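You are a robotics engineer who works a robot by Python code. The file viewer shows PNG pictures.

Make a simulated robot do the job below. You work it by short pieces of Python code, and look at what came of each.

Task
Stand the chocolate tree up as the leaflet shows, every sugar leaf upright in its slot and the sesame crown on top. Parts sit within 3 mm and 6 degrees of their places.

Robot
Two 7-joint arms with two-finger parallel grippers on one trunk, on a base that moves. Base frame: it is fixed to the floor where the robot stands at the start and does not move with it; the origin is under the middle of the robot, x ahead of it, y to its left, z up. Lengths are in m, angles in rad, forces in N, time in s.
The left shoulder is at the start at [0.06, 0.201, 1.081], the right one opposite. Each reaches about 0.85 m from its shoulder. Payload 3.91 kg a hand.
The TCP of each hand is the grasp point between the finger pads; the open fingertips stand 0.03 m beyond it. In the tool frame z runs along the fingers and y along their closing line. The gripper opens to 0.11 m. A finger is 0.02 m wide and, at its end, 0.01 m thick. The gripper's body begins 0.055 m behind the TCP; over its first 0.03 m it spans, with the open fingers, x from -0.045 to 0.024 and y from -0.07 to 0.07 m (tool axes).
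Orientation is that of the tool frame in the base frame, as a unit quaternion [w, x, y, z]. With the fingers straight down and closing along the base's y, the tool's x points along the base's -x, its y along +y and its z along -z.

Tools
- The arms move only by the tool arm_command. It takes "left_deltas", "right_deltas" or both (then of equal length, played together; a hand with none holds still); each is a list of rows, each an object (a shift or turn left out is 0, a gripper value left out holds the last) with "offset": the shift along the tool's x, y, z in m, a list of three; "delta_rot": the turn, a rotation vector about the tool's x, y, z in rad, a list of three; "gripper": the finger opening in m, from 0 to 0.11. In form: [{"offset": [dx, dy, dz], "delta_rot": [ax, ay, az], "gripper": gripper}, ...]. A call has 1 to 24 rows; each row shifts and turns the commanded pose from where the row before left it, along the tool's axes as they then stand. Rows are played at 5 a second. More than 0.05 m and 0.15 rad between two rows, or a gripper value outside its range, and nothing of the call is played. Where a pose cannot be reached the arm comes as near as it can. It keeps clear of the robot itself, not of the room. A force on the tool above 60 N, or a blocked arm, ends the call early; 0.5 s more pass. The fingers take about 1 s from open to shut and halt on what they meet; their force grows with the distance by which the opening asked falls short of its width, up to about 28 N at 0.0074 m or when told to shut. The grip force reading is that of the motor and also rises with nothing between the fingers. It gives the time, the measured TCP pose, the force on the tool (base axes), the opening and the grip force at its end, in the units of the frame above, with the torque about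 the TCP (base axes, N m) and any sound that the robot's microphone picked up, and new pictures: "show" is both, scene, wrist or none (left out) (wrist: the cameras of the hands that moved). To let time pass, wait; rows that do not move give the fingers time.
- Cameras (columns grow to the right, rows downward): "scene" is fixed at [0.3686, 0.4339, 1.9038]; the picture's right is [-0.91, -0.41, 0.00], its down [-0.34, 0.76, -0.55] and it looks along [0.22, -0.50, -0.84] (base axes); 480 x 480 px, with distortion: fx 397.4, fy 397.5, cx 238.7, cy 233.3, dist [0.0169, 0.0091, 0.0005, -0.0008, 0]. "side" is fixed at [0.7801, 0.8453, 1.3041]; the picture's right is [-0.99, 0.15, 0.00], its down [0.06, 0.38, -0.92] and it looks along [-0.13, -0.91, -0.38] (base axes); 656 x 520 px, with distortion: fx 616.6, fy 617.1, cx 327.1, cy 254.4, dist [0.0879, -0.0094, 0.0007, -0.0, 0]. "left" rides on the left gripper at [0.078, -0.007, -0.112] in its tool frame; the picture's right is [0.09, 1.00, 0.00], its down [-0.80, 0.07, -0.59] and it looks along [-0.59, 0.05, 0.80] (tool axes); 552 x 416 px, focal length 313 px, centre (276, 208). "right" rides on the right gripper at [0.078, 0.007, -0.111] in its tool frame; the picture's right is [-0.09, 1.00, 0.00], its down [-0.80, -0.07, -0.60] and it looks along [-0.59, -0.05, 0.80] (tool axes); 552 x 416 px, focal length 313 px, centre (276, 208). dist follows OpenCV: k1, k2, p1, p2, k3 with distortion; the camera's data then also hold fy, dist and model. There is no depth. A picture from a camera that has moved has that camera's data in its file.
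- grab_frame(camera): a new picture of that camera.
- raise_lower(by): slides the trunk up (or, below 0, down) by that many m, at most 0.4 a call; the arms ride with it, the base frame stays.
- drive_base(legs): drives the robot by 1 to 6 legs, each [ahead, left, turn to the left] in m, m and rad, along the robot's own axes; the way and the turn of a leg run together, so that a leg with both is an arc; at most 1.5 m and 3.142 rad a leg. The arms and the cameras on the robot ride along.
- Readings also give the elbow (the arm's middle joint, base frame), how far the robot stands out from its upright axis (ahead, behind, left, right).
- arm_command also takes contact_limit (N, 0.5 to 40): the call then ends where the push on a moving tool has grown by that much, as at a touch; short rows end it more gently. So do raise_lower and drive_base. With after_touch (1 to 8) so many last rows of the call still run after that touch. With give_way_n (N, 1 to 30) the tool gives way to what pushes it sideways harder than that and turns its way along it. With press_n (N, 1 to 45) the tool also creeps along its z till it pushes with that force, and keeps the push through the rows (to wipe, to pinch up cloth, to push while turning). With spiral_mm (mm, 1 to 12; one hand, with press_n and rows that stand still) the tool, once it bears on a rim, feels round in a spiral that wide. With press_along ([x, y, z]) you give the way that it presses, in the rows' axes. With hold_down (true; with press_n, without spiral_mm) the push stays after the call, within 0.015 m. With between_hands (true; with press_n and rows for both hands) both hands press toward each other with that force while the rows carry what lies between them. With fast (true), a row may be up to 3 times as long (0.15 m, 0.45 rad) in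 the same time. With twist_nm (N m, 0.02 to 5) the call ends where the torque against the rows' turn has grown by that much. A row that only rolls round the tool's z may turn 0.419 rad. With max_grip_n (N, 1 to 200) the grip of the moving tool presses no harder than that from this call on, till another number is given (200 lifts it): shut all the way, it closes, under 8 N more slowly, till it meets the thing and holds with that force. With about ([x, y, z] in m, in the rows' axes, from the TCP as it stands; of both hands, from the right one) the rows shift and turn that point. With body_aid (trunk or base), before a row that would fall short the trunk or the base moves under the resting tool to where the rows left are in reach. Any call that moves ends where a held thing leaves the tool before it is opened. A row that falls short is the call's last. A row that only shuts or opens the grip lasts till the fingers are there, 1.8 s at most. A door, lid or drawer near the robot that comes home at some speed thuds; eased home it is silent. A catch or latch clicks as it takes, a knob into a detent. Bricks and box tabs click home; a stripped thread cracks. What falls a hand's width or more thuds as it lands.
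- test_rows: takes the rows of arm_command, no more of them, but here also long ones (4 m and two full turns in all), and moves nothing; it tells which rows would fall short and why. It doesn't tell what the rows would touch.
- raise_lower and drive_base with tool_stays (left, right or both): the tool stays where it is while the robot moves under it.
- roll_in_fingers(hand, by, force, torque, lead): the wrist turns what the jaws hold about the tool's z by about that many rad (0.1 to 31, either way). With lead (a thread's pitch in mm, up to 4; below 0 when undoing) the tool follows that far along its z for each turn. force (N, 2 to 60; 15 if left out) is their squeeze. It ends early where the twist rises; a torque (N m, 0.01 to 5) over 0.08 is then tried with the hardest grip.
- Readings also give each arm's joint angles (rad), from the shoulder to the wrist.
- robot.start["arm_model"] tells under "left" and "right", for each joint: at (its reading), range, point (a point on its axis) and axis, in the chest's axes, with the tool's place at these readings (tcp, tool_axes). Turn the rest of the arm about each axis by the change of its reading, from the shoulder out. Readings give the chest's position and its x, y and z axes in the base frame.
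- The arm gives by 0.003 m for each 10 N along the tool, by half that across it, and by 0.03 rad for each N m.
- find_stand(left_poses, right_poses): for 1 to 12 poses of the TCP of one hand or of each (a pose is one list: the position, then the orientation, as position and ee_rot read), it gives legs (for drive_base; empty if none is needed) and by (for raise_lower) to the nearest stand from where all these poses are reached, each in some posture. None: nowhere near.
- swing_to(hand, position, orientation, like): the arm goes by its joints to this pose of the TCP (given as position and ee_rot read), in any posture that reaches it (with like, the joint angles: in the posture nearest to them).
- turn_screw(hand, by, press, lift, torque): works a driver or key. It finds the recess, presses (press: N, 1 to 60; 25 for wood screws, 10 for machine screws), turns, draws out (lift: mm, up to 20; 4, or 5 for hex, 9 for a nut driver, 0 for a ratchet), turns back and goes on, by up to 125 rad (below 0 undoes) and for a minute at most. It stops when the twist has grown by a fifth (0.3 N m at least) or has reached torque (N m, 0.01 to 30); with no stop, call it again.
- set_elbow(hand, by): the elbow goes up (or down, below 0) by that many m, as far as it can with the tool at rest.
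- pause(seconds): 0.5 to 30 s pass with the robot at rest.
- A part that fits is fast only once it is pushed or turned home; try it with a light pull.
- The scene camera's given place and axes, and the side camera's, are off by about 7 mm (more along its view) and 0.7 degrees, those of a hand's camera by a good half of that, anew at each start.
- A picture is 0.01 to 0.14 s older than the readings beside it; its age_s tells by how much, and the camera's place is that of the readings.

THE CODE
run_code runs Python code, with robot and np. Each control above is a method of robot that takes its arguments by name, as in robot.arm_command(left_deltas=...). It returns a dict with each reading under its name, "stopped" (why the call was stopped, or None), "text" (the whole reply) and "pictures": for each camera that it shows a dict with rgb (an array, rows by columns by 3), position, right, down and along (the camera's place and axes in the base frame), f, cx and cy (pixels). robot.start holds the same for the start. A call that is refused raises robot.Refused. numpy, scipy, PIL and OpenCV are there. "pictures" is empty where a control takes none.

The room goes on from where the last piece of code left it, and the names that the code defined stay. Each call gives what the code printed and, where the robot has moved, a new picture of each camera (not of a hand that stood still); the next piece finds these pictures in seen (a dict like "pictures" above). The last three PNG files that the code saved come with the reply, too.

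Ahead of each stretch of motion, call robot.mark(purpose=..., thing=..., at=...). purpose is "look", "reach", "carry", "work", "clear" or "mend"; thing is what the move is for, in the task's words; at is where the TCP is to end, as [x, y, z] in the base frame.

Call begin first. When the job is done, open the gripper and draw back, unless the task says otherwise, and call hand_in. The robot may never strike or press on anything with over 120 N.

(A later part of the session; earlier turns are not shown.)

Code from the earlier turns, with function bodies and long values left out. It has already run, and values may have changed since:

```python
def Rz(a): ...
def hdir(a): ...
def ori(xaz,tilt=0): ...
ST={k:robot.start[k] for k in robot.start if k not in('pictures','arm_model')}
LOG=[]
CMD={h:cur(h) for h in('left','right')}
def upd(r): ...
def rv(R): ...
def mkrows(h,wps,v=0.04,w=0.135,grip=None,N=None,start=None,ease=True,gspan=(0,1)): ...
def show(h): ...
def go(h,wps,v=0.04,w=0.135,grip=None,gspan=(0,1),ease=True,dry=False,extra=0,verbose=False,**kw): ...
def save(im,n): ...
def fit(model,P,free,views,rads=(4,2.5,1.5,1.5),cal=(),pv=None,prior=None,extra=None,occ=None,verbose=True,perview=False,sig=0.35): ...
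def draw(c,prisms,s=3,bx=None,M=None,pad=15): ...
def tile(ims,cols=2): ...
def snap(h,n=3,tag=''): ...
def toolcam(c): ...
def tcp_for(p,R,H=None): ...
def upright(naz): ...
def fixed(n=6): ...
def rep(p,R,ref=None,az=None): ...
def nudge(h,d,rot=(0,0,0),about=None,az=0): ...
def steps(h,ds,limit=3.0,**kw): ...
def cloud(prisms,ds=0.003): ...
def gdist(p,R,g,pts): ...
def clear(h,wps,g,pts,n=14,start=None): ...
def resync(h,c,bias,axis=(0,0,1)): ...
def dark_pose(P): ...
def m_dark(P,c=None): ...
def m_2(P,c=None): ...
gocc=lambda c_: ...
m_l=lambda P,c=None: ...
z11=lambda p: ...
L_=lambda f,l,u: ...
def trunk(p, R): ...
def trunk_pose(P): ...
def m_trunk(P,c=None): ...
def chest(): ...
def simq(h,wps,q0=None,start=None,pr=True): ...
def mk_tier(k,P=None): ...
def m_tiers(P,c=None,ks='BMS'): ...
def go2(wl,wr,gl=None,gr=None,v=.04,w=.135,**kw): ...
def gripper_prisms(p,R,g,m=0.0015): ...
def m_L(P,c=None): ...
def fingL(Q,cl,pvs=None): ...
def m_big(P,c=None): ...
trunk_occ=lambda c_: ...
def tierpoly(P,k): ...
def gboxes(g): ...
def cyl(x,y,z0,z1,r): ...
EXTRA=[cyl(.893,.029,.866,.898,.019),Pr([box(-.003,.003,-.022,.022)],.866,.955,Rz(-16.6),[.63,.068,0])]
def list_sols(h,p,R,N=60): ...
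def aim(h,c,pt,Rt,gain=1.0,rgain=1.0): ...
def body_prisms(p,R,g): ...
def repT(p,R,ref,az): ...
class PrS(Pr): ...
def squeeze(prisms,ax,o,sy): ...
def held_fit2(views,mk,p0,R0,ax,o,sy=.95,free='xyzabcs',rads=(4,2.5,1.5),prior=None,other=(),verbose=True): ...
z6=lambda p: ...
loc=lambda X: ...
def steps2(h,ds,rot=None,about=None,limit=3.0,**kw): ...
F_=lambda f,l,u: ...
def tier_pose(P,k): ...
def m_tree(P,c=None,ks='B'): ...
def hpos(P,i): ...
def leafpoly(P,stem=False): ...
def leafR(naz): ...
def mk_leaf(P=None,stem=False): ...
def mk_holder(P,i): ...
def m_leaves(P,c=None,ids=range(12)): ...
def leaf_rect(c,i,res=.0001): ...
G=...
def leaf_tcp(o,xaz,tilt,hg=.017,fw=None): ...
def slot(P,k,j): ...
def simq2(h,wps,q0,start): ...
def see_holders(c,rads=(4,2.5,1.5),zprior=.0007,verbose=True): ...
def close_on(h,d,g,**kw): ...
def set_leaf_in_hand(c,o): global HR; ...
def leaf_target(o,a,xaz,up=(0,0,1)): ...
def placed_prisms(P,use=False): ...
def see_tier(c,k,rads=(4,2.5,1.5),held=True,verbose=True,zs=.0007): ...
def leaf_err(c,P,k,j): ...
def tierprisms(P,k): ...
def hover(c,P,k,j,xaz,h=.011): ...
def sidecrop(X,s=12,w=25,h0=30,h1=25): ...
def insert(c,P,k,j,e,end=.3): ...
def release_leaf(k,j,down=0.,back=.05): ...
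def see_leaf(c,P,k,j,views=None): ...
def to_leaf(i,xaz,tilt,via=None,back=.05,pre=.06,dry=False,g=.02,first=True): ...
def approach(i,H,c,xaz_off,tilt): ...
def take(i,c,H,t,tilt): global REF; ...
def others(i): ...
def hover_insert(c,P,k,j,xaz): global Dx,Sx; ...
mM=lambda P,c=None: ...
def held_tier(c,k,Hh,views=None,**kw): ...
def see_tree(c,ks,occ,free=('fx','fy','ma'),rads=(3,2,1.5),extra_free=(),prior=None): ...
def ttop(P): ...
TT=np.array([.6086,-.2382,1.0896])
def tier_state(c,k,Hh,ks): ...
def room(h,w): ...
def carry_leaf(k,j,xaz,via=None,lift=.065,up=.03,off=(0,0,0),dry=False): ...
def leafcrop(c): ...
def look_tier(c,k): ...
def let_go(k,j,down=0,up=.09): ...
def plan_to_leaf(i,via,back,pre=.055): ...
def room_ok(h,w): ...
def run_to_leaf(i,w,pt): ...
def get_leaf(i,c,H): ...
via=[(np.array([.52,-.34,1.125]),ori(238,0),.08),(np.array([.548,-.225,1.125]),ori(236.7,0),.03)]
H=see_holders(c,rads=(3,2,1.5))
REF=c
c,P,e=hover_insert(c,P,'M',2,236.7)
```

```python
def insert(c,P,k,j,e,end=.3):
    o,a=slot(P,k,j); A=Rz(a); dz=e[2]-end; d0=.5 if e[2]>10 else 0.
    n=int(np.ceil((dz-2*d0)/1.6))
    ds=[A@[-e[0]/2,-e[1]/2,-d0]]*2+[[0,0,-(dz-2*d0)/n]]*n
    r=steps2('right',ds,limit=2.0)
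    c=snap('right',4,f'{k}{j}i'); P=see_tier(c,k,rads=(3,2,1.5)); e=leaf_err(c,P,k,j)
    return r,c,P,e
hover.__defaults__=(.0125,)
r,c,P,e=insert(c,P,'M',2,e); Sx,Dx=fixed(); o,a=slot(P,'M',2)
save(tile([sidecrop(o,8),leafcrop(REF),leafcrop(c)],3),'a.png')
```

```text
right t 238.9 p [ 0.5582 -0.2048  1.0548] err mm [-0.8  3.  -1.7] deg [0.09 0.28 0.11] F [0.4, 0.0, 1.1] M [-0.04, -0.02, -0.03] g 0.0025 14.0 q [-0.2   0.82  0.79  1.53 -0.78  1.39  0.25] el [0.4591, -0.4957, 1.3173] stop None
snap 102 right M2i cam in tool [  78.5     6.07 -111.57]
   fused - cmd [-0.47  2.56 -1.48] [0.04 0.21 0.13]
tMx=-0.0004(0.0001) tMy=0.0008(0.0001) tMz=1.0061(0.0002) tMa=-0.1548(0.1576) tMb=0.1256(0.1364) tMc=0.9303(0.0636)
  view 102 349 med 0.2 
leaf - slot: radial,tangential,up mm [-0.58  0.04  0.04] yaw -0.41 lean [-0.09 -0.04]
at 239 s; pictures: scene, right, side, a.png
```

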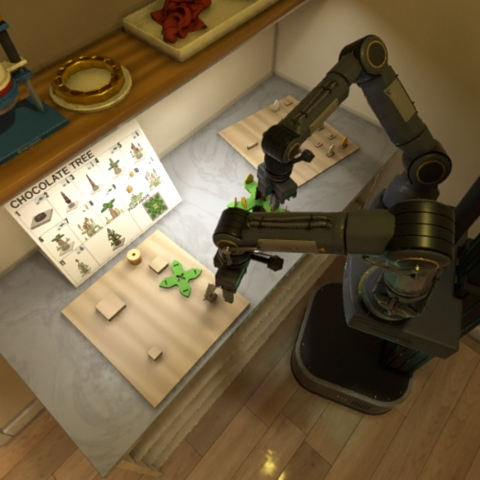

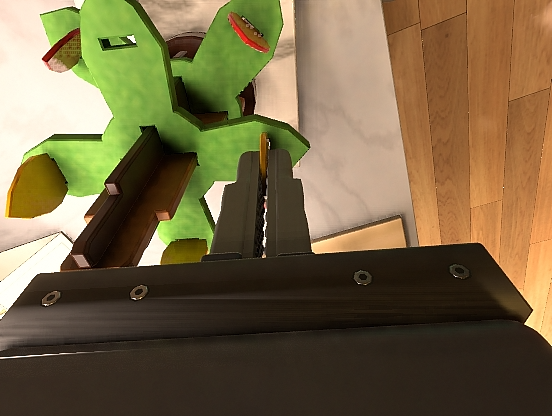

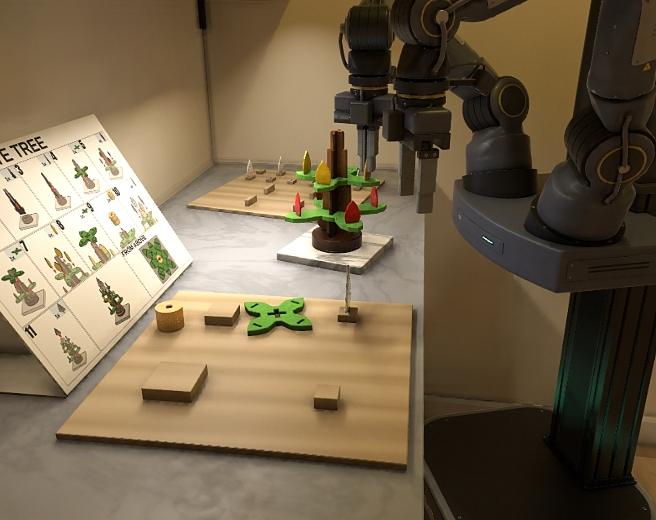

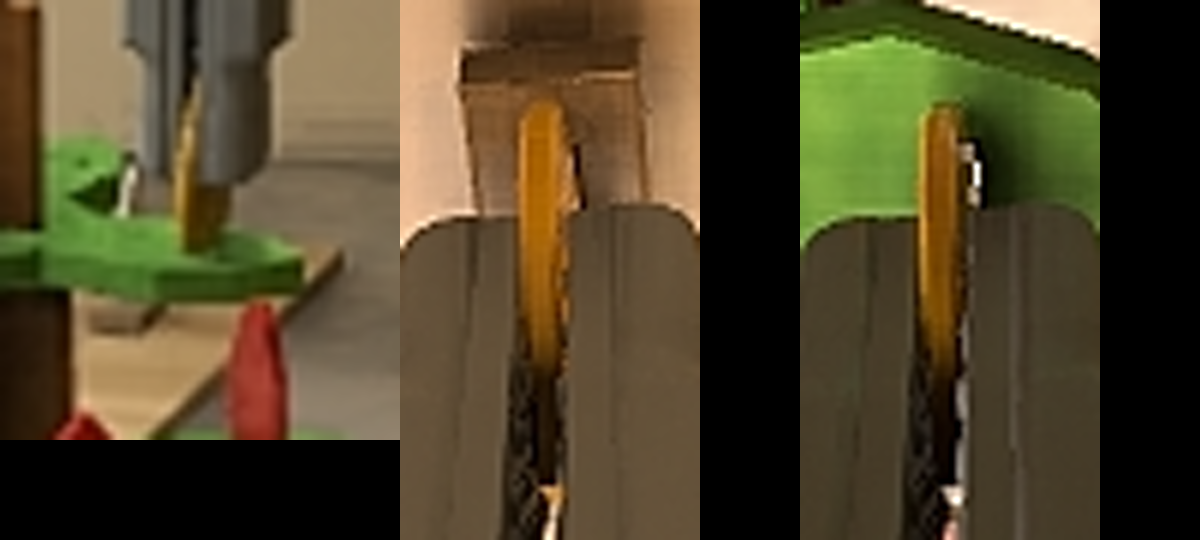

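```python
c,P=let_go('M',2,up=.06)
w,pt=plan_to_leaf(11,[(np.array([.505,-.36,1.105]),ori(238,0),.08)],.06)
```

```text
right t 239.7 p [ 0.5583 -0.2044  1.0551] err mm [-0.7  3.4 -1.4] deg [-0.11  0.17  0.26] F [-0.5, 0.1, 0.1] M [-0.02, 0.0, -0.01] g 0.0143 0.1 q [-0.2   0.82  0.78  1.53 -0.78  1.39  0.25] el [0.4591, -0.4957, 1.3173] stop None
snap 103 right M2o cam in tool [  78.56    5.86 -111.54]
   fused - cmd [-0.39  2.96 -1.18] [-0.08  0.19  0.21]
tMx=-0.0003(0.0001) tMy=0.0006(0.0001) tMz=1.0064(0.0002) tMa=-0.0534(0.1511) tMb=0.1115(0.1371) tMc=0.9995(0.0573)
  view 103 344 med 0.19 
hx=-0.0003(0.0005) hz=-0.0002(0.0001) ha=-0.2184(0.2608) hc=0.0361(0.8592)
  view 103 63 med 0.3 
leaf lean radial,tangential deg [-0.22 -0.04] offset [-0.16 -0.28  0.  ]
clear mm [  7  19  29  52  75  85 108 135 150 114  82  60  49  31] worst box 7
end [ 1.07  0.25  0.44  2.12 -0.63  0.68 -1.19] margin 0.50 elbow t -0.55..-0.34 z 1.32 err 0.0003 16 [ 1.07  0.25  0.44  2.12 -0.63  0.68 -1.19]
room: wall 0.077 shelf 0.183
16 rows
every row is in reach
at 240 s; pictures: scene, right, side
```

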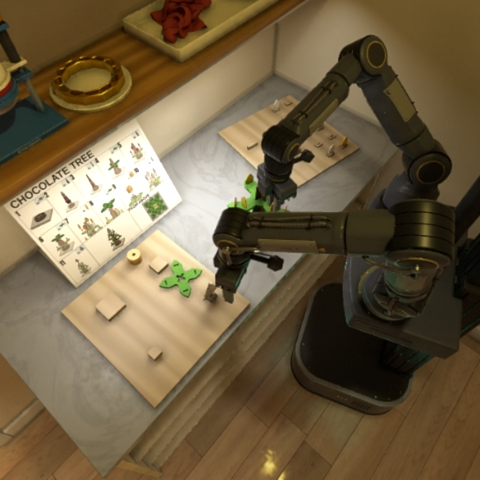

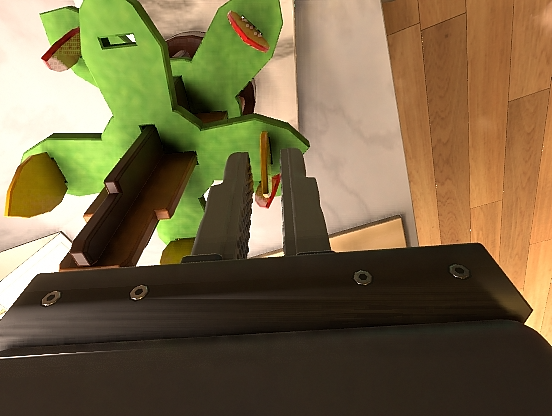

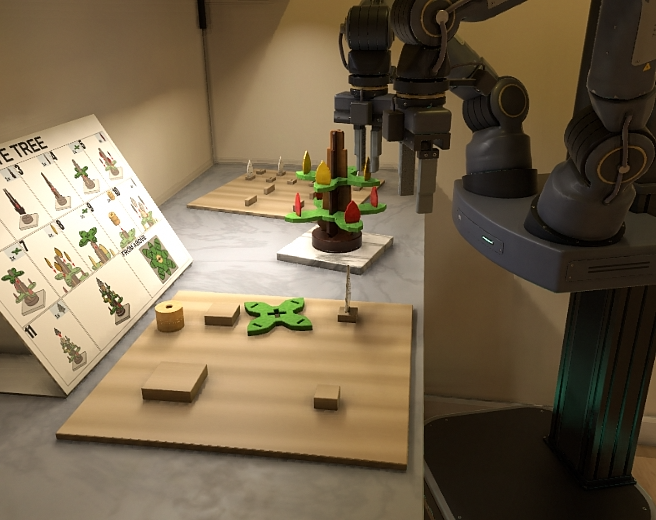

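```python
G['tMc']=.95; G['tMz']=1.0055
def close_on(h,d,g,**kw):
    p0,R0=CMD[h]; d=np.array(d,float)
    rows=[{'offset':d.tolist(),'gripper':g},{'gripper':g},{},{},{}] if np.linalg.norm(d)>1e-4 else [{'gripper':g},{},{}]
    r=upd(robot.arm_command(**{h+'_deltas':rows},**kw)); CMD[h]=(p0+R0@d,R0); show(h); print('mean F',r.get(h+'_mean force'))
    if r['stopped'] or 'sound' in r['text']: print(r['text'])
    return r
c,H=run_to_leaf(11,w,pt)
c,H=get_leaf(11,c,H)
via=[(np.array([.548,-.38,1.125]),ori(310,0),.07)]
carry_leaf('M',3,326.7,via,up=.04,off=hdir(250)*.008,dry=True)
```

```text
right t 243.9 p [ 0.4635 -0.6755  0.976 ] err mm [ 1.1  0.9 -0.2] deg [-0.16  0.04  0.15] F [-0.3, -1.5, -1.2] M [0.0, -0.01, -0.02] g 0.0205 0.1 q [ 1.02  0.09  0.43  2.08 -0.45  0.83 -1.34] el [0.2418, -0.6164, 1.3954] stop None
snap 104 right h11pre cam in tool [  77.      6.39 -111.49]
   fused - cmd [ 1.46  1.3  -0.07] [-0.12  0.06  0.15]
dux=0.0017(0.0001) duy=0.0011(0.0001) dz=0.0010(0.0001) dan=0.0206(0.0476)
  view 104 487 med 0.25 
[0.002  0.0001 0.001 ]
right t 245.3 p [ 0.4638 -0.6764  0.9215] err mm [ 0.8  1.1 -0.8] deg [-0.18  0.15  0.28] F [-0.2, 0.9, -0.5] M [-0.03, 0.0, 0.01] g 0.0205 0.0 q [ 1.08  0.24  0.47  2.12 -0.64  0.69 -1.18] el [0.2633, -0.6542, 1.3673] stop None
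snap 105 right h11at cam in tool [  77.22    7.2  -111.16]
   fused - cmd [ 0.73  1.62 -0.84] [-0.18  0.19  0.29]
dux=0.0006(0.0001) duy=-0.0004(0.0001) dz=-0.0000(0.0001) dan=-0.0214(0.0469)
  view 105 472 med 0.3 
leaf mid in tool mm [ 1.32  0.32 30.26]
right t 246.5 p [ 0.4641 -0.6772  0.9211] err mm [ 2.   1.4 -0.9] deg [-0.12  0.06  0.22] F [-0.4, 0.0, 0.1] M [0.04, -0.01, 0.0] g 0.0024 14.5 q [ 1.09  0.24  0.47  2.12 -0.63  0.69 -1.19] el [0.2663, -0.654, 1.3665] stop None
mean F [-0.05, 0.2, 0.43]
snap 106 right h11g cam in tool [  76.99    6.92 -112.1 ]
   fused - cmd [ 2.22  1.97 -0.4 ] [-0.08  0.    0.28]
dux=0.0011(0.0002) duy=0.0011(0.0001) dz=0.0009(0.0001) dan=0.0262(0.0514)
  view 106 368 med 0.25 
leaf mid in tool mm [-0.26  0.61 29.45]
held [-0.25  0.05 46.45]
clear mm [ 18  55  59  66  80 108 139 159 131 110  95  78  43  23] worst box 10
room: wall 0.074 shelf 0.139
end [ 0.1   0.73  0.95  1.64 -0.83  1.42 -1.44] margin 0.51 elbow t -0.55..-0.42 z 1.31 err 0.0001 15
leaf clearance [ 27  36  45  52  47  54  94 141 160 126  95  85  75  66  57  51  47]
15 rows
every row is in reach
at 247 s; pictures: scene, right, side, a.png
```

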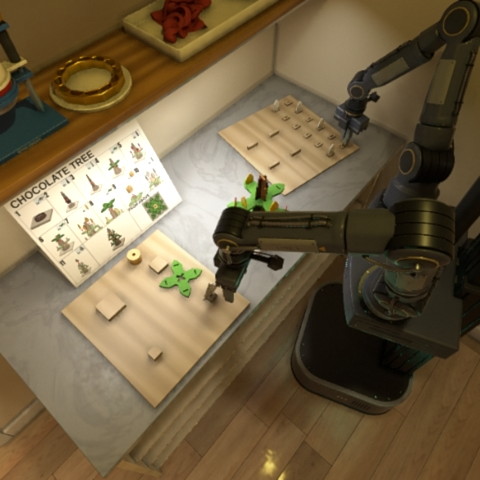

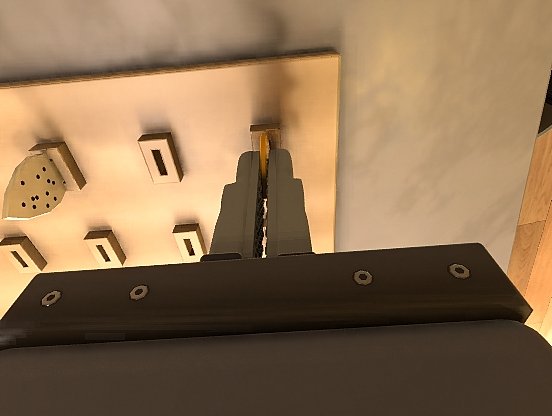

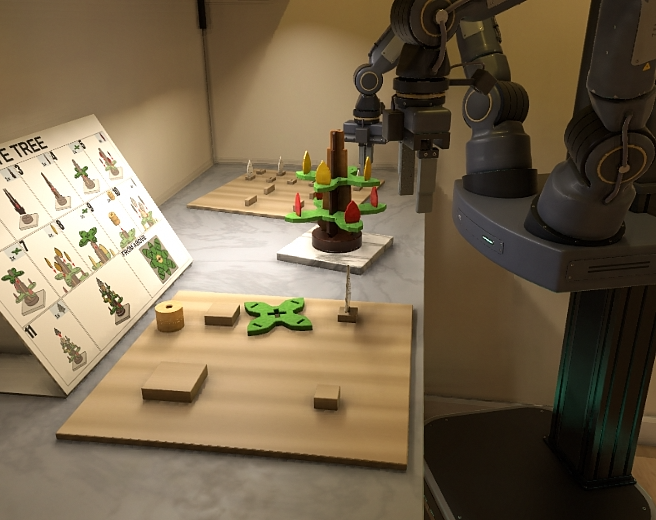

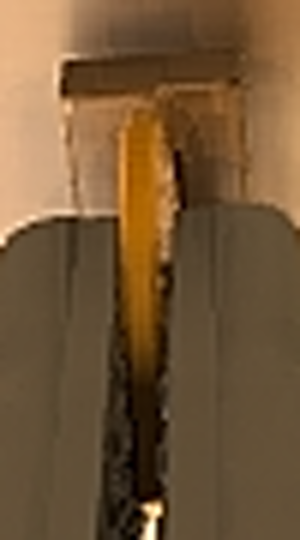

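```python
c=carry_leaf('M',3,326.7,via,up=.04,off=hdir(250)*.008); P=look_tier(c,'M')
```

```text
clear mm [ 18  55  59  66  80 108 139 159 131 110  95  78  43  23] worst box 10
room: wall 0.074 shelf 0.139
end [ 0.1   0.73  0.95  1.64 -0.83  1.42 -1.44] margin 0.51 elbow t -0.55..-0.42 z 1.31 err 0.0001 15
leaf clearance [ 27  36  45  52  47  54  94 141 160 126  95  85  75  66  57  51  47]
right t 250.0 p [ 0.5736 -0.2939  1.1028] err mm [-0.6  3.1 -0.8] deg [-0.39 -0.06  0.16] F [0.8, -0.1, -0.5] M [0.0, 0.04, 0.0] g 0.0022 14.2 q [ 0.08  0.67  0.98  1.58 -0.77  1.51 -1.48] el [0.4312, -0.5698, 1.3299] stop None
snap 107 right M3a cam in tool [  78.6     6.22 -110.69]
   fused - cmd [-0.22  3.24 -1.02] [-0.37 -0.07  0.18]
tMx=-0.0005(0.0001) tMy=-0.0003(0.0001) tMz=1.0052(0.0003) tMa=-0.0498(0.1809) tMb=0.1797(0.1765) tMc=1.0229(0.0608)
  view 107 324 med 0.22
at 250 s; pictures: scene, right, side, a.png, b.png
```

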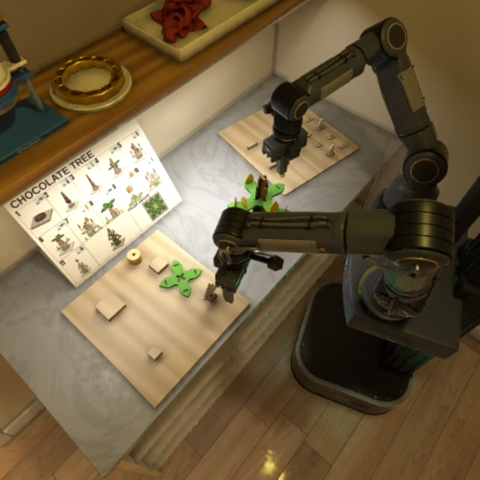

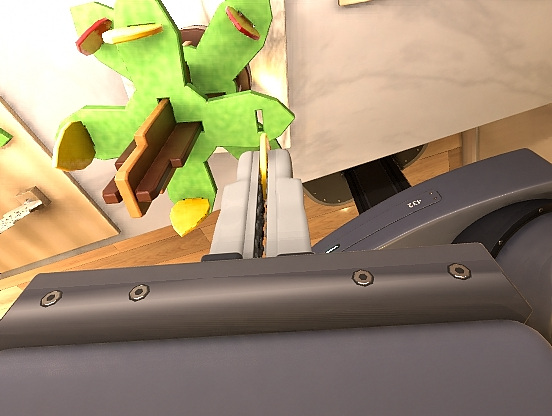

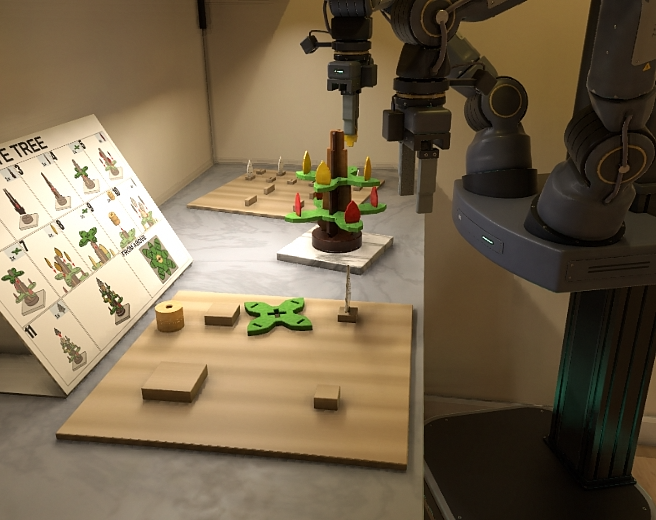

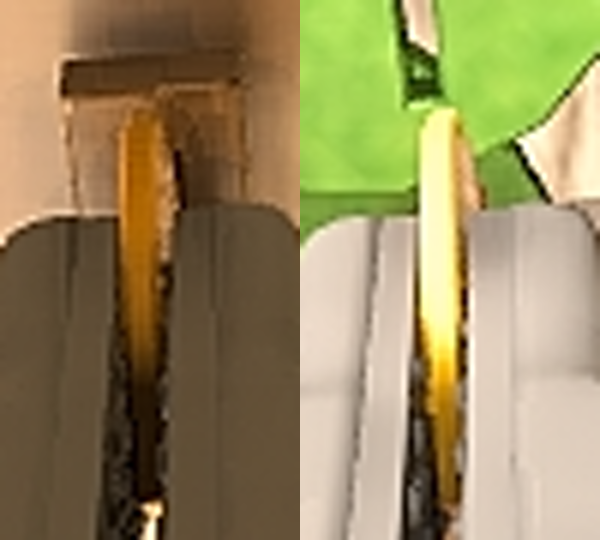

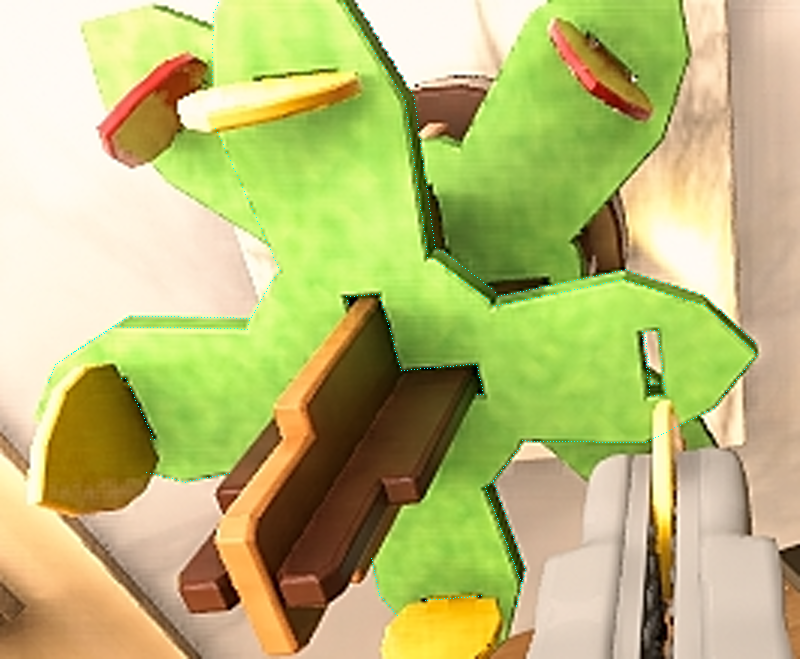

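```python
c,P,e=hover_insert(c,P,'M',3,326.7)
```

```text
clear mm [31 27 24 22 17] worst box 7
right t 251.9 p [ 0.5757 -0.2914  1.0636] err mm [-0.8  1.3 -2.1] deg [-0.23  0.07  0.27] F [-0.2, -0.4, 0.1] M [-0.01, 0.0, 0.01] g 0.0022 14.2 q [ 0.1   0.72  0.96  1.64 -0.82  1.42 -1.44] el [0.4425, -0.5737, 1.3152] stop None
snap 108 right M3h cam in tool [  79.94    7.22 -110.96]
   fused - cmd [-0.12  0.53 -2.26] [-0.27  0.07  0.26]
tMx=-0.0001(0.0001) tMy=-0.0015(0.0001) tMz=1.0055(0.0002) tMa=-0.1530(0.1494) tMb=0.1266(0.1596) tMc=1.1045(0.0622)
  view 108 361 med 0.19 
leaf - slot: radial,tangential,up mm [ 1.01  0.87 10.8 ] yaw -0.01 lean [0.01 0.18]
right t 253.9 p [ 0.5758 -0.2889  1.0535] err mm [-0.5  2.5 -1.7] deg [-0.23  0.07  0.27] F [0.2, -0.1, 0.6] M [0.01, 0.02, 0.02] g 0.0022 14.3 q [ 0.1   0.74  0.94  1.66 -0.84  1.4  -1.43] el [0.4512, -0.5725, 1.3117] stop None
snap 109 right M3i cam in tool [  79.61    5.19 -111.26]
   fused - cmd [ 0.52  2.72 -1.66] [-0.25  0.11  0.24]
tMx=0.0000(0.0001) tMy=-0.0002(0.0001) tMz=1.0056(0.0002) tMa=-0.1331(0.1406) tMb=0.1112(0.1542) tMc=1.0297(0.0612)
  view 109 372 med 0.18 
leaf - slot: radial,tangential,up mm [-0.86 -0.71  0.89] yaw 0.05 lean [0.   0.22]
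at 254 s; pictures: scene, right, side, a.png
```

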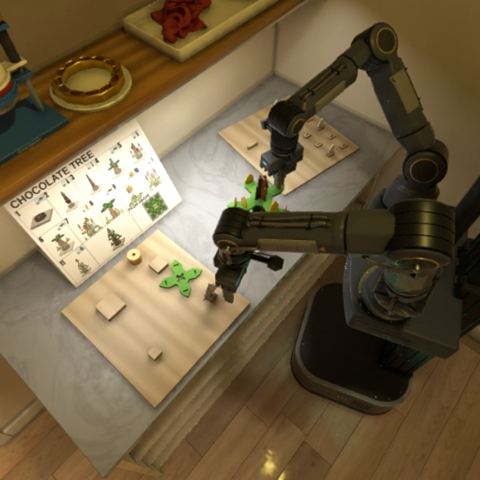

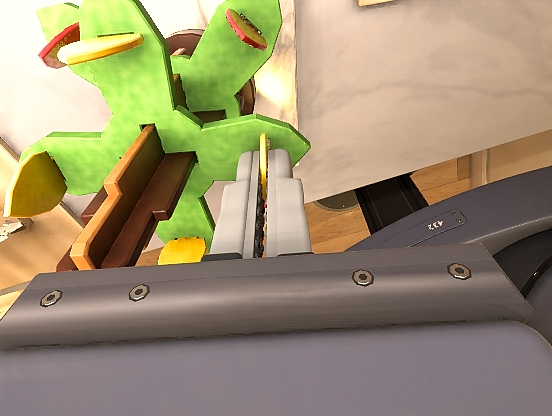

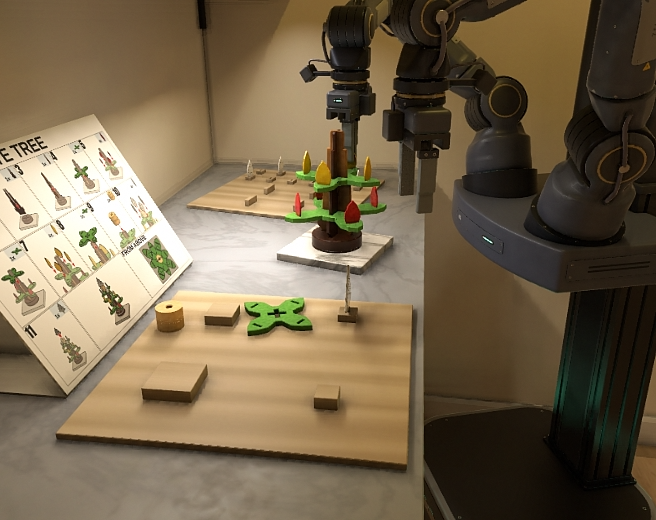

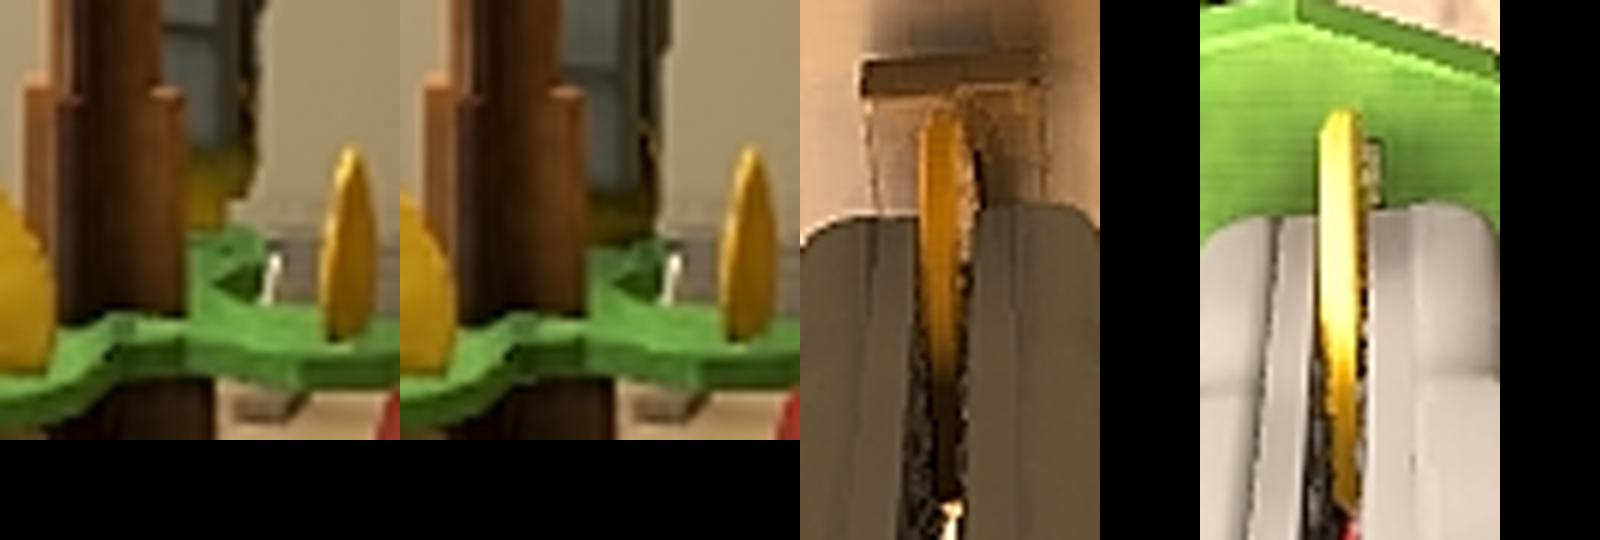

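```python
c,P=let_go('M',3,down=.5,up=.06)
wr,pt=plan_to_leaf(9,[(np.array([.57,-.42,1.10]),ori(305,0),.08)],.06)
pS=np.array([G['Sx'],G['Sy'],G['Sz']]); RS=ori(G['Sa']+225,0)
wl=[(np.array([.70,.04,1.04]),RS,.06),(pS+[0,0,.03+.04],RS)]
EX=cloud(EXTRA) if isinstance(EXTRA,list) else EXTRA
clear('left',wl+[(pS+[0,0,.0235],RS)],.07,EX); print(simq2('left',wl+[(pS+[0,0,.024],RS)],ST['left_joint angles'],CMD['left'])[1])
print([ (np.round(p.t,3),p.z0,p.z1) for p in EXTRA] if isinstance(EXTRA,list) else (EX.min(0),EX.max(0)))
```

```text
right t 255.0 p [ 0.5762 -0.2897  1.0529] err mm [-0.1  1.7 -1.8] deg [-0.19  0.18  0.27] F [0.2, 0.1, -0.7] M [0.03, 0.01, 0.01] g 0.0145 0.1 q [ 0.1   0.74  0.94  1.66 -0.83  1.4  -1.43] el [0.451, -0.5733, 1.3082] stop None
snap 110 right M3o cam in tool [  78.3     8.41 -113.5 ]
   fused - cmd [-0.31  0.89 -0.73] [-0.22  0.13  0.24]
tMx=-0.0002(0.0001) tMy=-0.0013(0.0001) tMz=1.0064(0.0002) tMa=-0.0877(0.1469) tMb=0.0848(0.1567) tMc=1.1627(0.0636)
  view 110 371 med 0.19 
hx=-0.0001(0.0005) hz=-0.0003(0.0001) ha=-0.0589(0.2545) hc=-0.0538(0.9496)
  view 110 63 med 0.26 
leaf lean radial,tangential deg [-0.06  0.05] offset [-0.32 -0.07  0.  ]
clear mm [  7  15  34  52  84 120 149 145 121 100  88  79  46  31] worst box 10
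end [ 1.04  0.53  0.55  1.67 -0.71  0.94 -1.18] margin 0.49 elbow t -0.59..-0.42 z 1.31 err 0.0001 15 [ 1.04  0.53  0.55  1.67 -0.71  0.94 -1.18]
room: wall 0.053 shelf 0.084
15 rows
every row is in reach
clear mm [102  91  81  74  68  63  62  62  65  70  77  83  69  47] worst box 2
end [-0.03  0.99 -0.28  1.08 -0.13  1.04 -0.09] margin 0.78 elbow t 0.11..0.14 z 1.26 err 0.0002
[(array([0.893, 0.029, 0.   ]), 0.866, 0.898), (array([0.63 , 0.068, 0.   ]), 0.866, 0.955)]
at 255 s; pictures: scene, right, side
```

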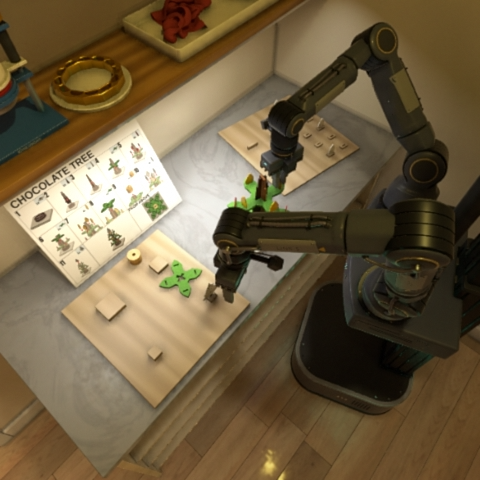

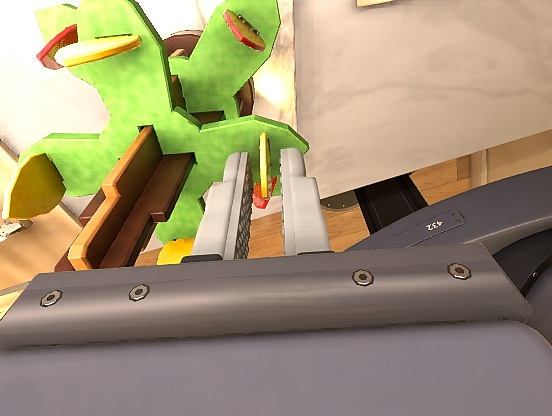

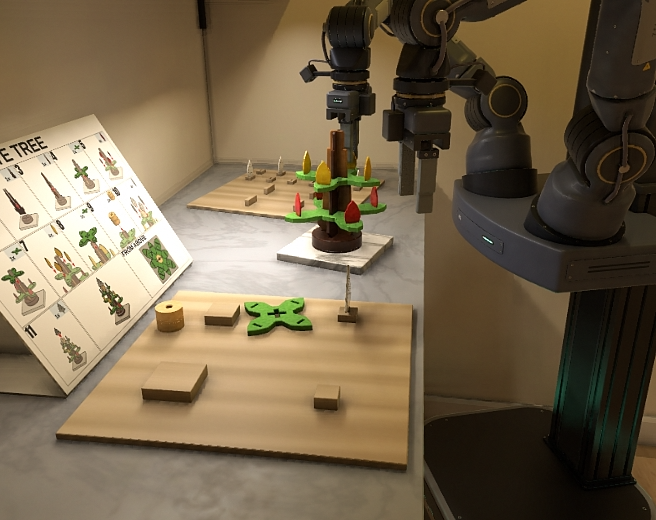

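```python
G['tMc']=1.05
assert room_ok('right',wr)
robot.mark(purpose='reach',thing='small tier',at=(pS+[0,0,.0235]).tolist())
rr=mkrows('right',wr,grip=.02,gspan=(.3,1)); N=len(rr); rl=mkrows('left',wl,N=N)
tr=robot.test_rows(left_deltas=rl,right_deltas=rr)['text']; print(N,tr); assert 'every row' in tr
r=upd(robot.arm_command(left_deltas=rl,right_deltas=rr)); CMD['left']=(wl[-1][0],wl[-1][1]); CMD['right']=(wr[-1][0],wr[-1][1]); show('left'); show('right')
cl=snap('left',4,'Spre'); cl['pv']=None; Sx,Dx=fixed()
mS=lambda P,c=None: mk_tier('S',P)(Rz(P['Sa']),np.array([P['Sx'],P['Sy'],P['Sz']]))
PS=fit(mS,G,['Sx','Sy','Sz','Sa'],[cl],prior={'Sz':(G['Sz'],.001)})
save(draw(cl,mS(PS),900),'a.png')
```

```text
15 every row is in reach
left t 259.1 p [0.7412 0.0297 0.9423] err mm [-0.2 -0.8 -2.2] deg [0.   0.   0.13] F [0.8, -0.7, 0.2] M [-0.01, 0.04, -0.03] g 0.0705 0.1 q [-0.05  0.92 -0.28  1.08 -0.14  1.13 -0.08] el [0.4575, -0.0025, 1.2832] stop None
right t 259.1 p [ 0.5709 -0.7315  0.9748] err mm [ 2.9  1.9 -1.4] deg [0.04 0.16 0.41] F [1.2, 0.5, 0.3] M [0.0, 0.01, 0.03] g 0.0205 0.1 q [ 1.03  0.42  0.59  1.64 -0.62  1.06 -1.24] el [0.2994, -0.6909, 1.335] stop None
snap 111 left Spre cam in tool [  77.26   -7.03 -113.2 ]
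   fused - cmd [ 0.11 -1.04 -1.14] [-0.04 -0.06  0.16]
Sx=0.7415(0.0001) Sy=0.0309(0.0001) Sz=0.8754(0.0002) Sa=-43.2413(0.0633)
  view 111 402 med 0.31
at 259 s; pictures: scene, right, left, side, a.png
```

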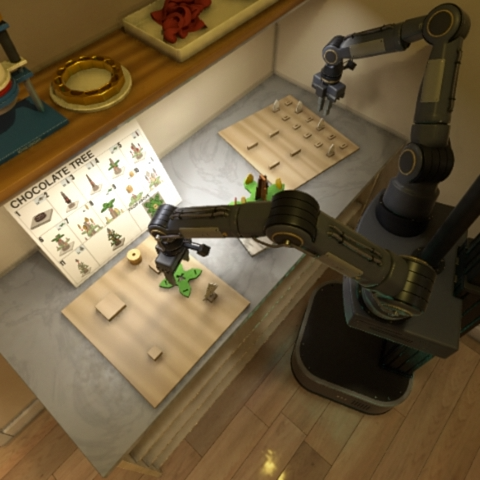

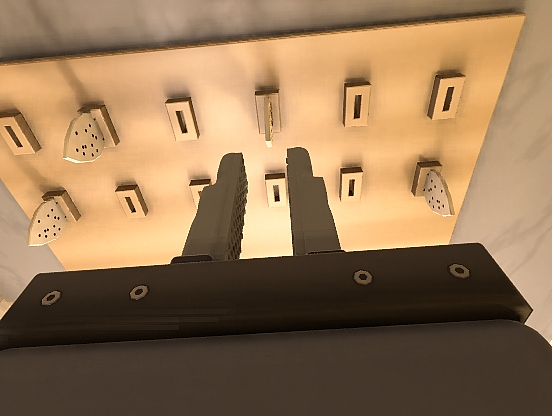

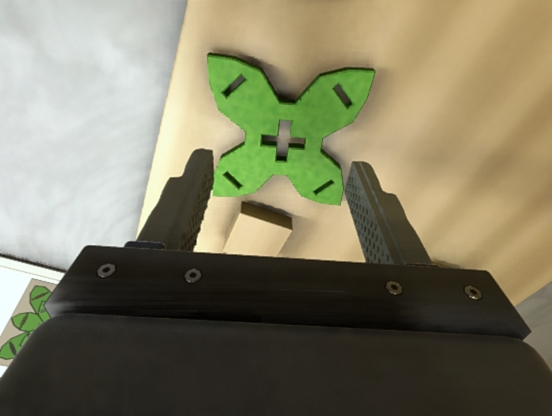

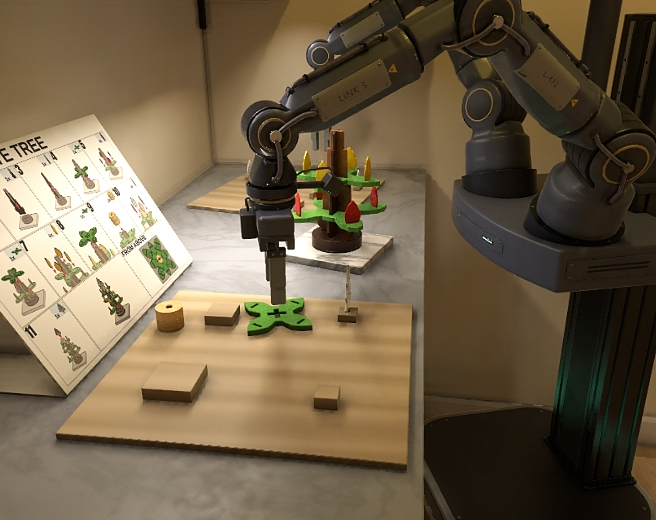

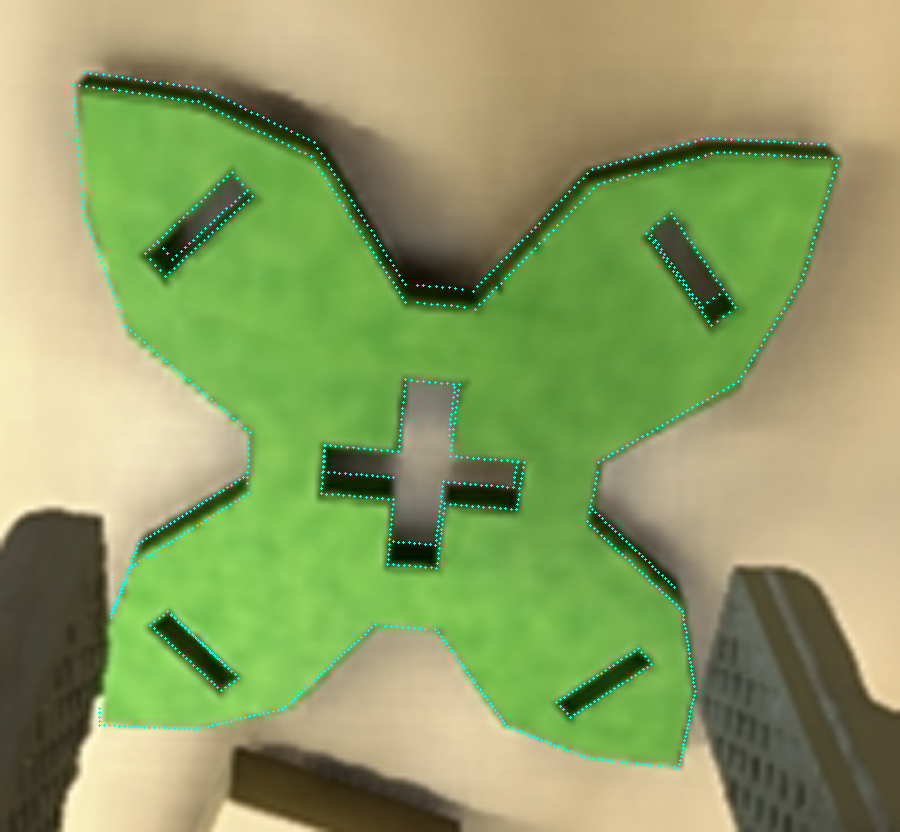

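```python
PS2=fit(mS,PS,['Sx','Sy','Sa','SR','Srm','Swm','Sw2','Srs','Sca'],[cl],rads=(2,1.5))
for k in ['SR','Srm','Swm','Sw2','Srs','Sca']: G[k]=PS2[k]
pp=np.array(tierpoly(PS2,'S')[0])@Rz(-45)[:2,:2].T; print(np.round(pp[4:12]*1e3,1).tolist())
pS=np.array([PS2['Sx'],PS2['Sy'],PS2['Sz']]); RS=ori(PS2['Sa']+225,0)
go('left',[aim('left',cl,pS+[0,0,.0256],RS)],v=.018,grip=.076)
cl=snap('left',4,'Sat'); cl['pv']=None; Sx,Dx=fixed()
PS=fit(mS,PS2,['Sx','Sy','Sz','Sa'],[cl],rads=(3,2,1.5),prior={'Sz':(PS2['Sz'],.001)})
pS=np.array([PS['Sx'],PS['Sy'],PS['Sz']]); t=cl['R'].T@(pS-cl['tcp']); print('tier top centre in tool',np.round(t*1e3,2),'rot',np.round(np.degrees(rv(ori(PS['Sa']+225,0)@cl['R'].T)),2))
save(draw(cl,mS(PS),900),'a.png'); save(sidecrop(pS,10,50,35,35),'b.png')
```

```text
Sx=0.7415(0.0000) Sy=0.0312(0.0001) Sa=-43.2306(0.0535) SR=0.0648(0.0002) Srm=0.0398(0.0002) Swm=0.0171(0.0001) Sw2=0.0099(0.0001) Srs=0.0441(0.0001) Sca=0.0137(0.0002)
  view 111 417 med 0.2 
[[45.2, -31.2], [40.2, -16.0], [23.9, -4.5], [24.0, -3.0], [24.0, 3.0], [23.9, 4.5], [40.2, 16.0], [45.2, 31.2]]
left t 260.4 p [0.7414 0.0319 0.9016] err mm [-0.  -0.3 -0.6] deg [-0.04  0.06  0.22] F [0.0, -0.8, 0.0] M [0.0, -0.04, 0.01] g 0.0756 0.0 q [-0.02  0.98 -0.27  1.09 -0.14  1.05 -0.09] el [0.4694, -0.0013, 1.264] stop None
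snap 112 left Sat cam in tool [  76.87   -6.55 -110.45]
   fused - cmd [ 0.41 -0.31 -0.89] [-0.07  0.    0.25]
Sx=0.7417(0.0001) Sy=0.0310(0.0000) Sz=0.8752(0.0001) Sa=-43.1722(0.0411)
  view 112 492 med 0.24 
tier top centre in tool [ 0.11 -0.95 26.12] rot [ 0.03 -0.06 -0.03]
at 260 s; pictures: scene, left, side, a.png, b.png
```

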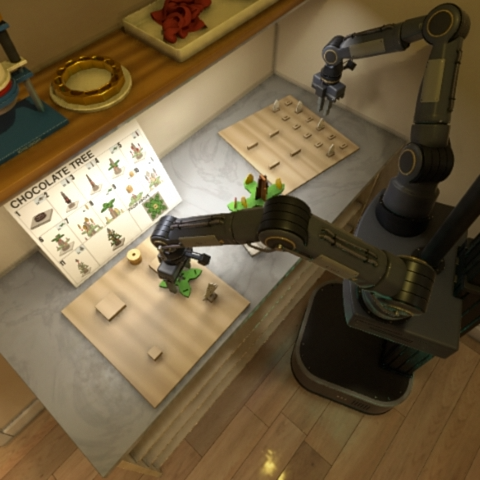

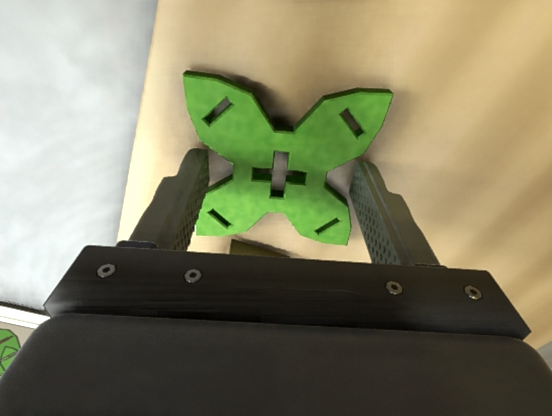

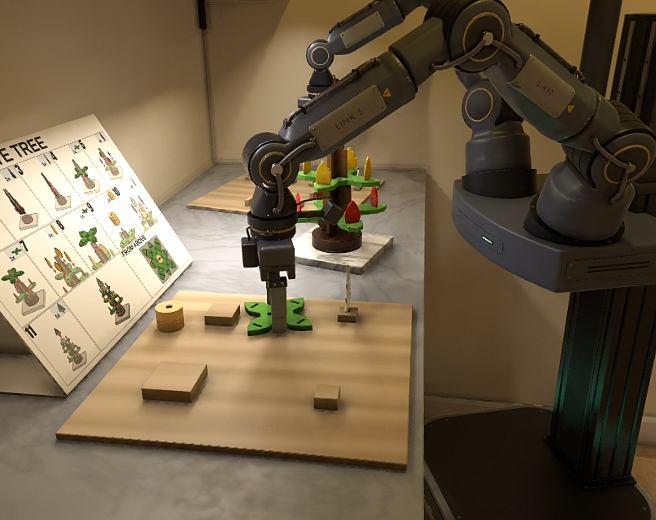

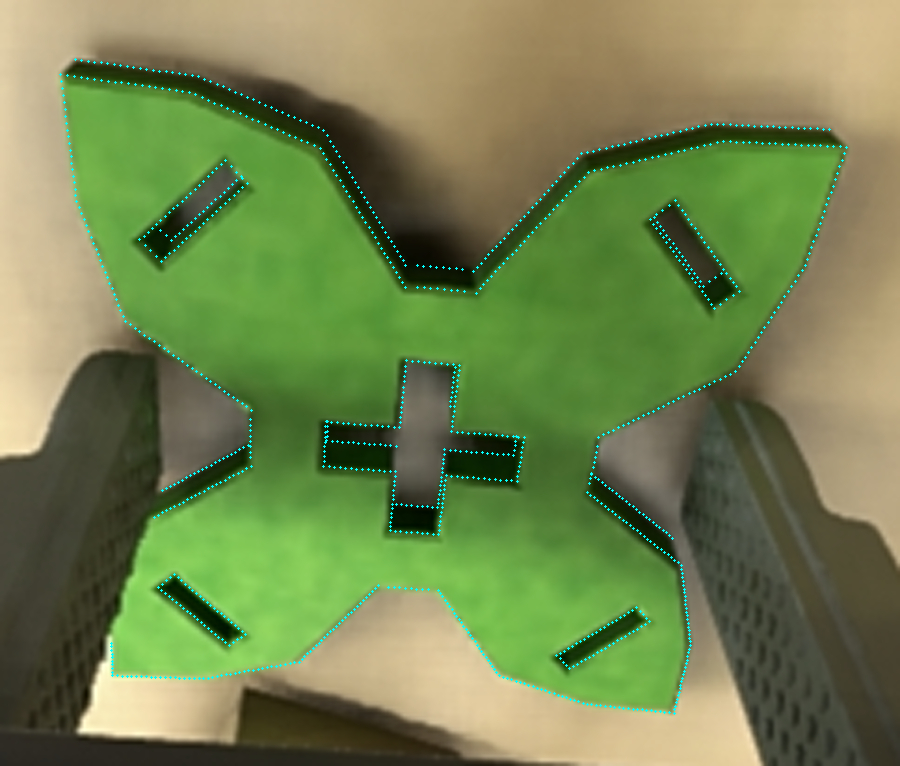

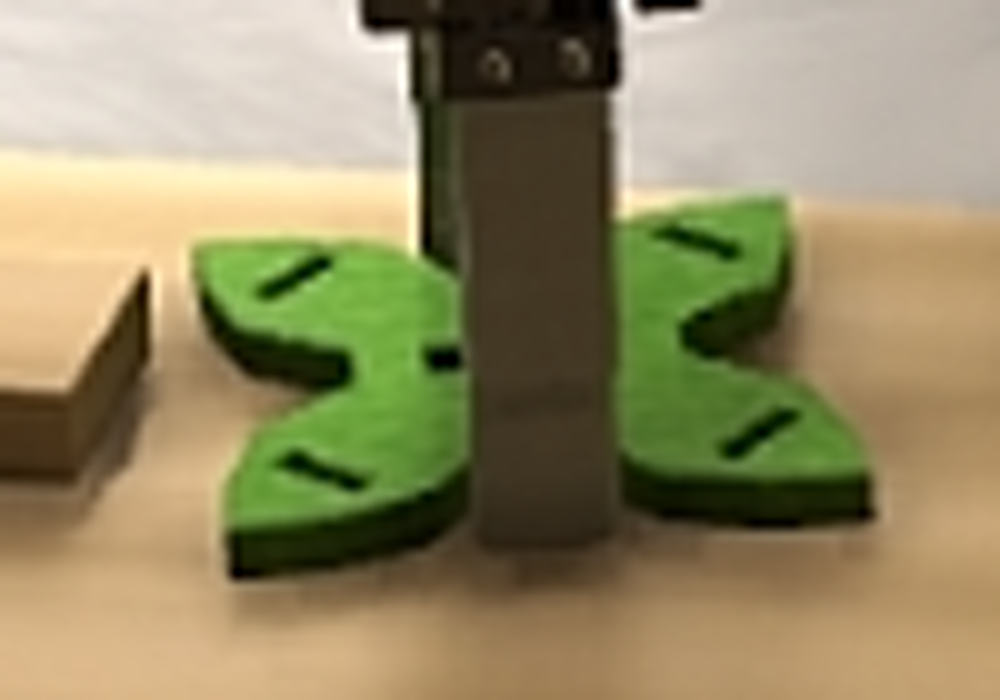

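```python
r=close_on('left',[0.0001,-.0009,.0023],.055,max_grip_n=7)
cl=snap('left',4,'Sg'); cl['pv']=None
HS=(cl['R'].T@(pS-cl['tcp']),cl['R'].T@Rz(PS['Sa']))
HS,p,R=held_tier(cl,'S',HS)
assert .059<ST['left_grip_width']<.066 and HS[0][2]<.0252
robot.mark(purpose='carry',thing='small tier',at=[TT[0],TT[1],G['tSz']+HS[0][2]])
p0,R0=CMD['left']; go('left',[(p0+[0,0,.035],R0)],v=.025)
cl=snap('left',4,'Slift'); cl['pv']=None
HS2,p,R=held_tier(cl,'S',HS); save(draw(cl,mk_tier('S')(R,p),900),'a.png')
```

```text
left t 261.9 p [0.7409 0.0318 0.9001] err mm [-0.4  0.5  0.2] deg [0.07 0.17 0.11] F [0.3, -0.9, 0.1] M [0.02, -0.02, 0.02] g 0.0635 7.9 q [-0.02  0.99 -0.28  1.08 -0.14  1.05 -0.09] el [0.4732, 0.0002, 1.2607] stop None
mean F [-0.19, -0.1, -0.24]
snap 113 left Sg cam in tool [  75.63   -8.42 -110.42]
   fused - cmd [ 0.54 -0.29 -0.16] [0.06 0.16 0.22]
hx=0.0003(0.0001) hy=0.0007(0.0001) hz=0.0005(0.0002) ha=-0.2298(0.1778) hb=-0.0236(0.2054) hc=-0.0805(0.0726) hs=0.9991(0.0022)
  view 113 463 med 0.23 
held [-0.61  0.14 24.08] tilt world [0.14 0.18]
left t 263.7 p [0.7427 0.0295 0.9346] err mm [ 1.4 -1.8 -0.3] deg [0.07 0.17 0.11] F [-0.5, 0.5, -0.2] M [0.01, 0.0, 0.01] g 0.0629 6.8 q [-0.04  0.94 -0.28  1.07 -0.14  1.12 -0.08] el [0.4636, -0.0025, 1.2773] stop None
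snap 114 left Slift cam in tool [  76.81   -7.59 -109.91]
   fused - cmd [ 1.8  -2.37 -0.89] [0.01 0.13 0.15]
hx=0.0000(0.0001) hy=0.0000(0.0001) hz=0.0001(0.0002) ha=-0.1249(0.1851) hb=0.0941(0.2260) hc=-0.0100(0.0846) hs=0.9977(0.0022)
  view 114 463 med 0.22 
held [-0.65  0.13 24.02] tilt world [0.27 0.26]
at 265 s; pictures: scene, left, side, a.png
```

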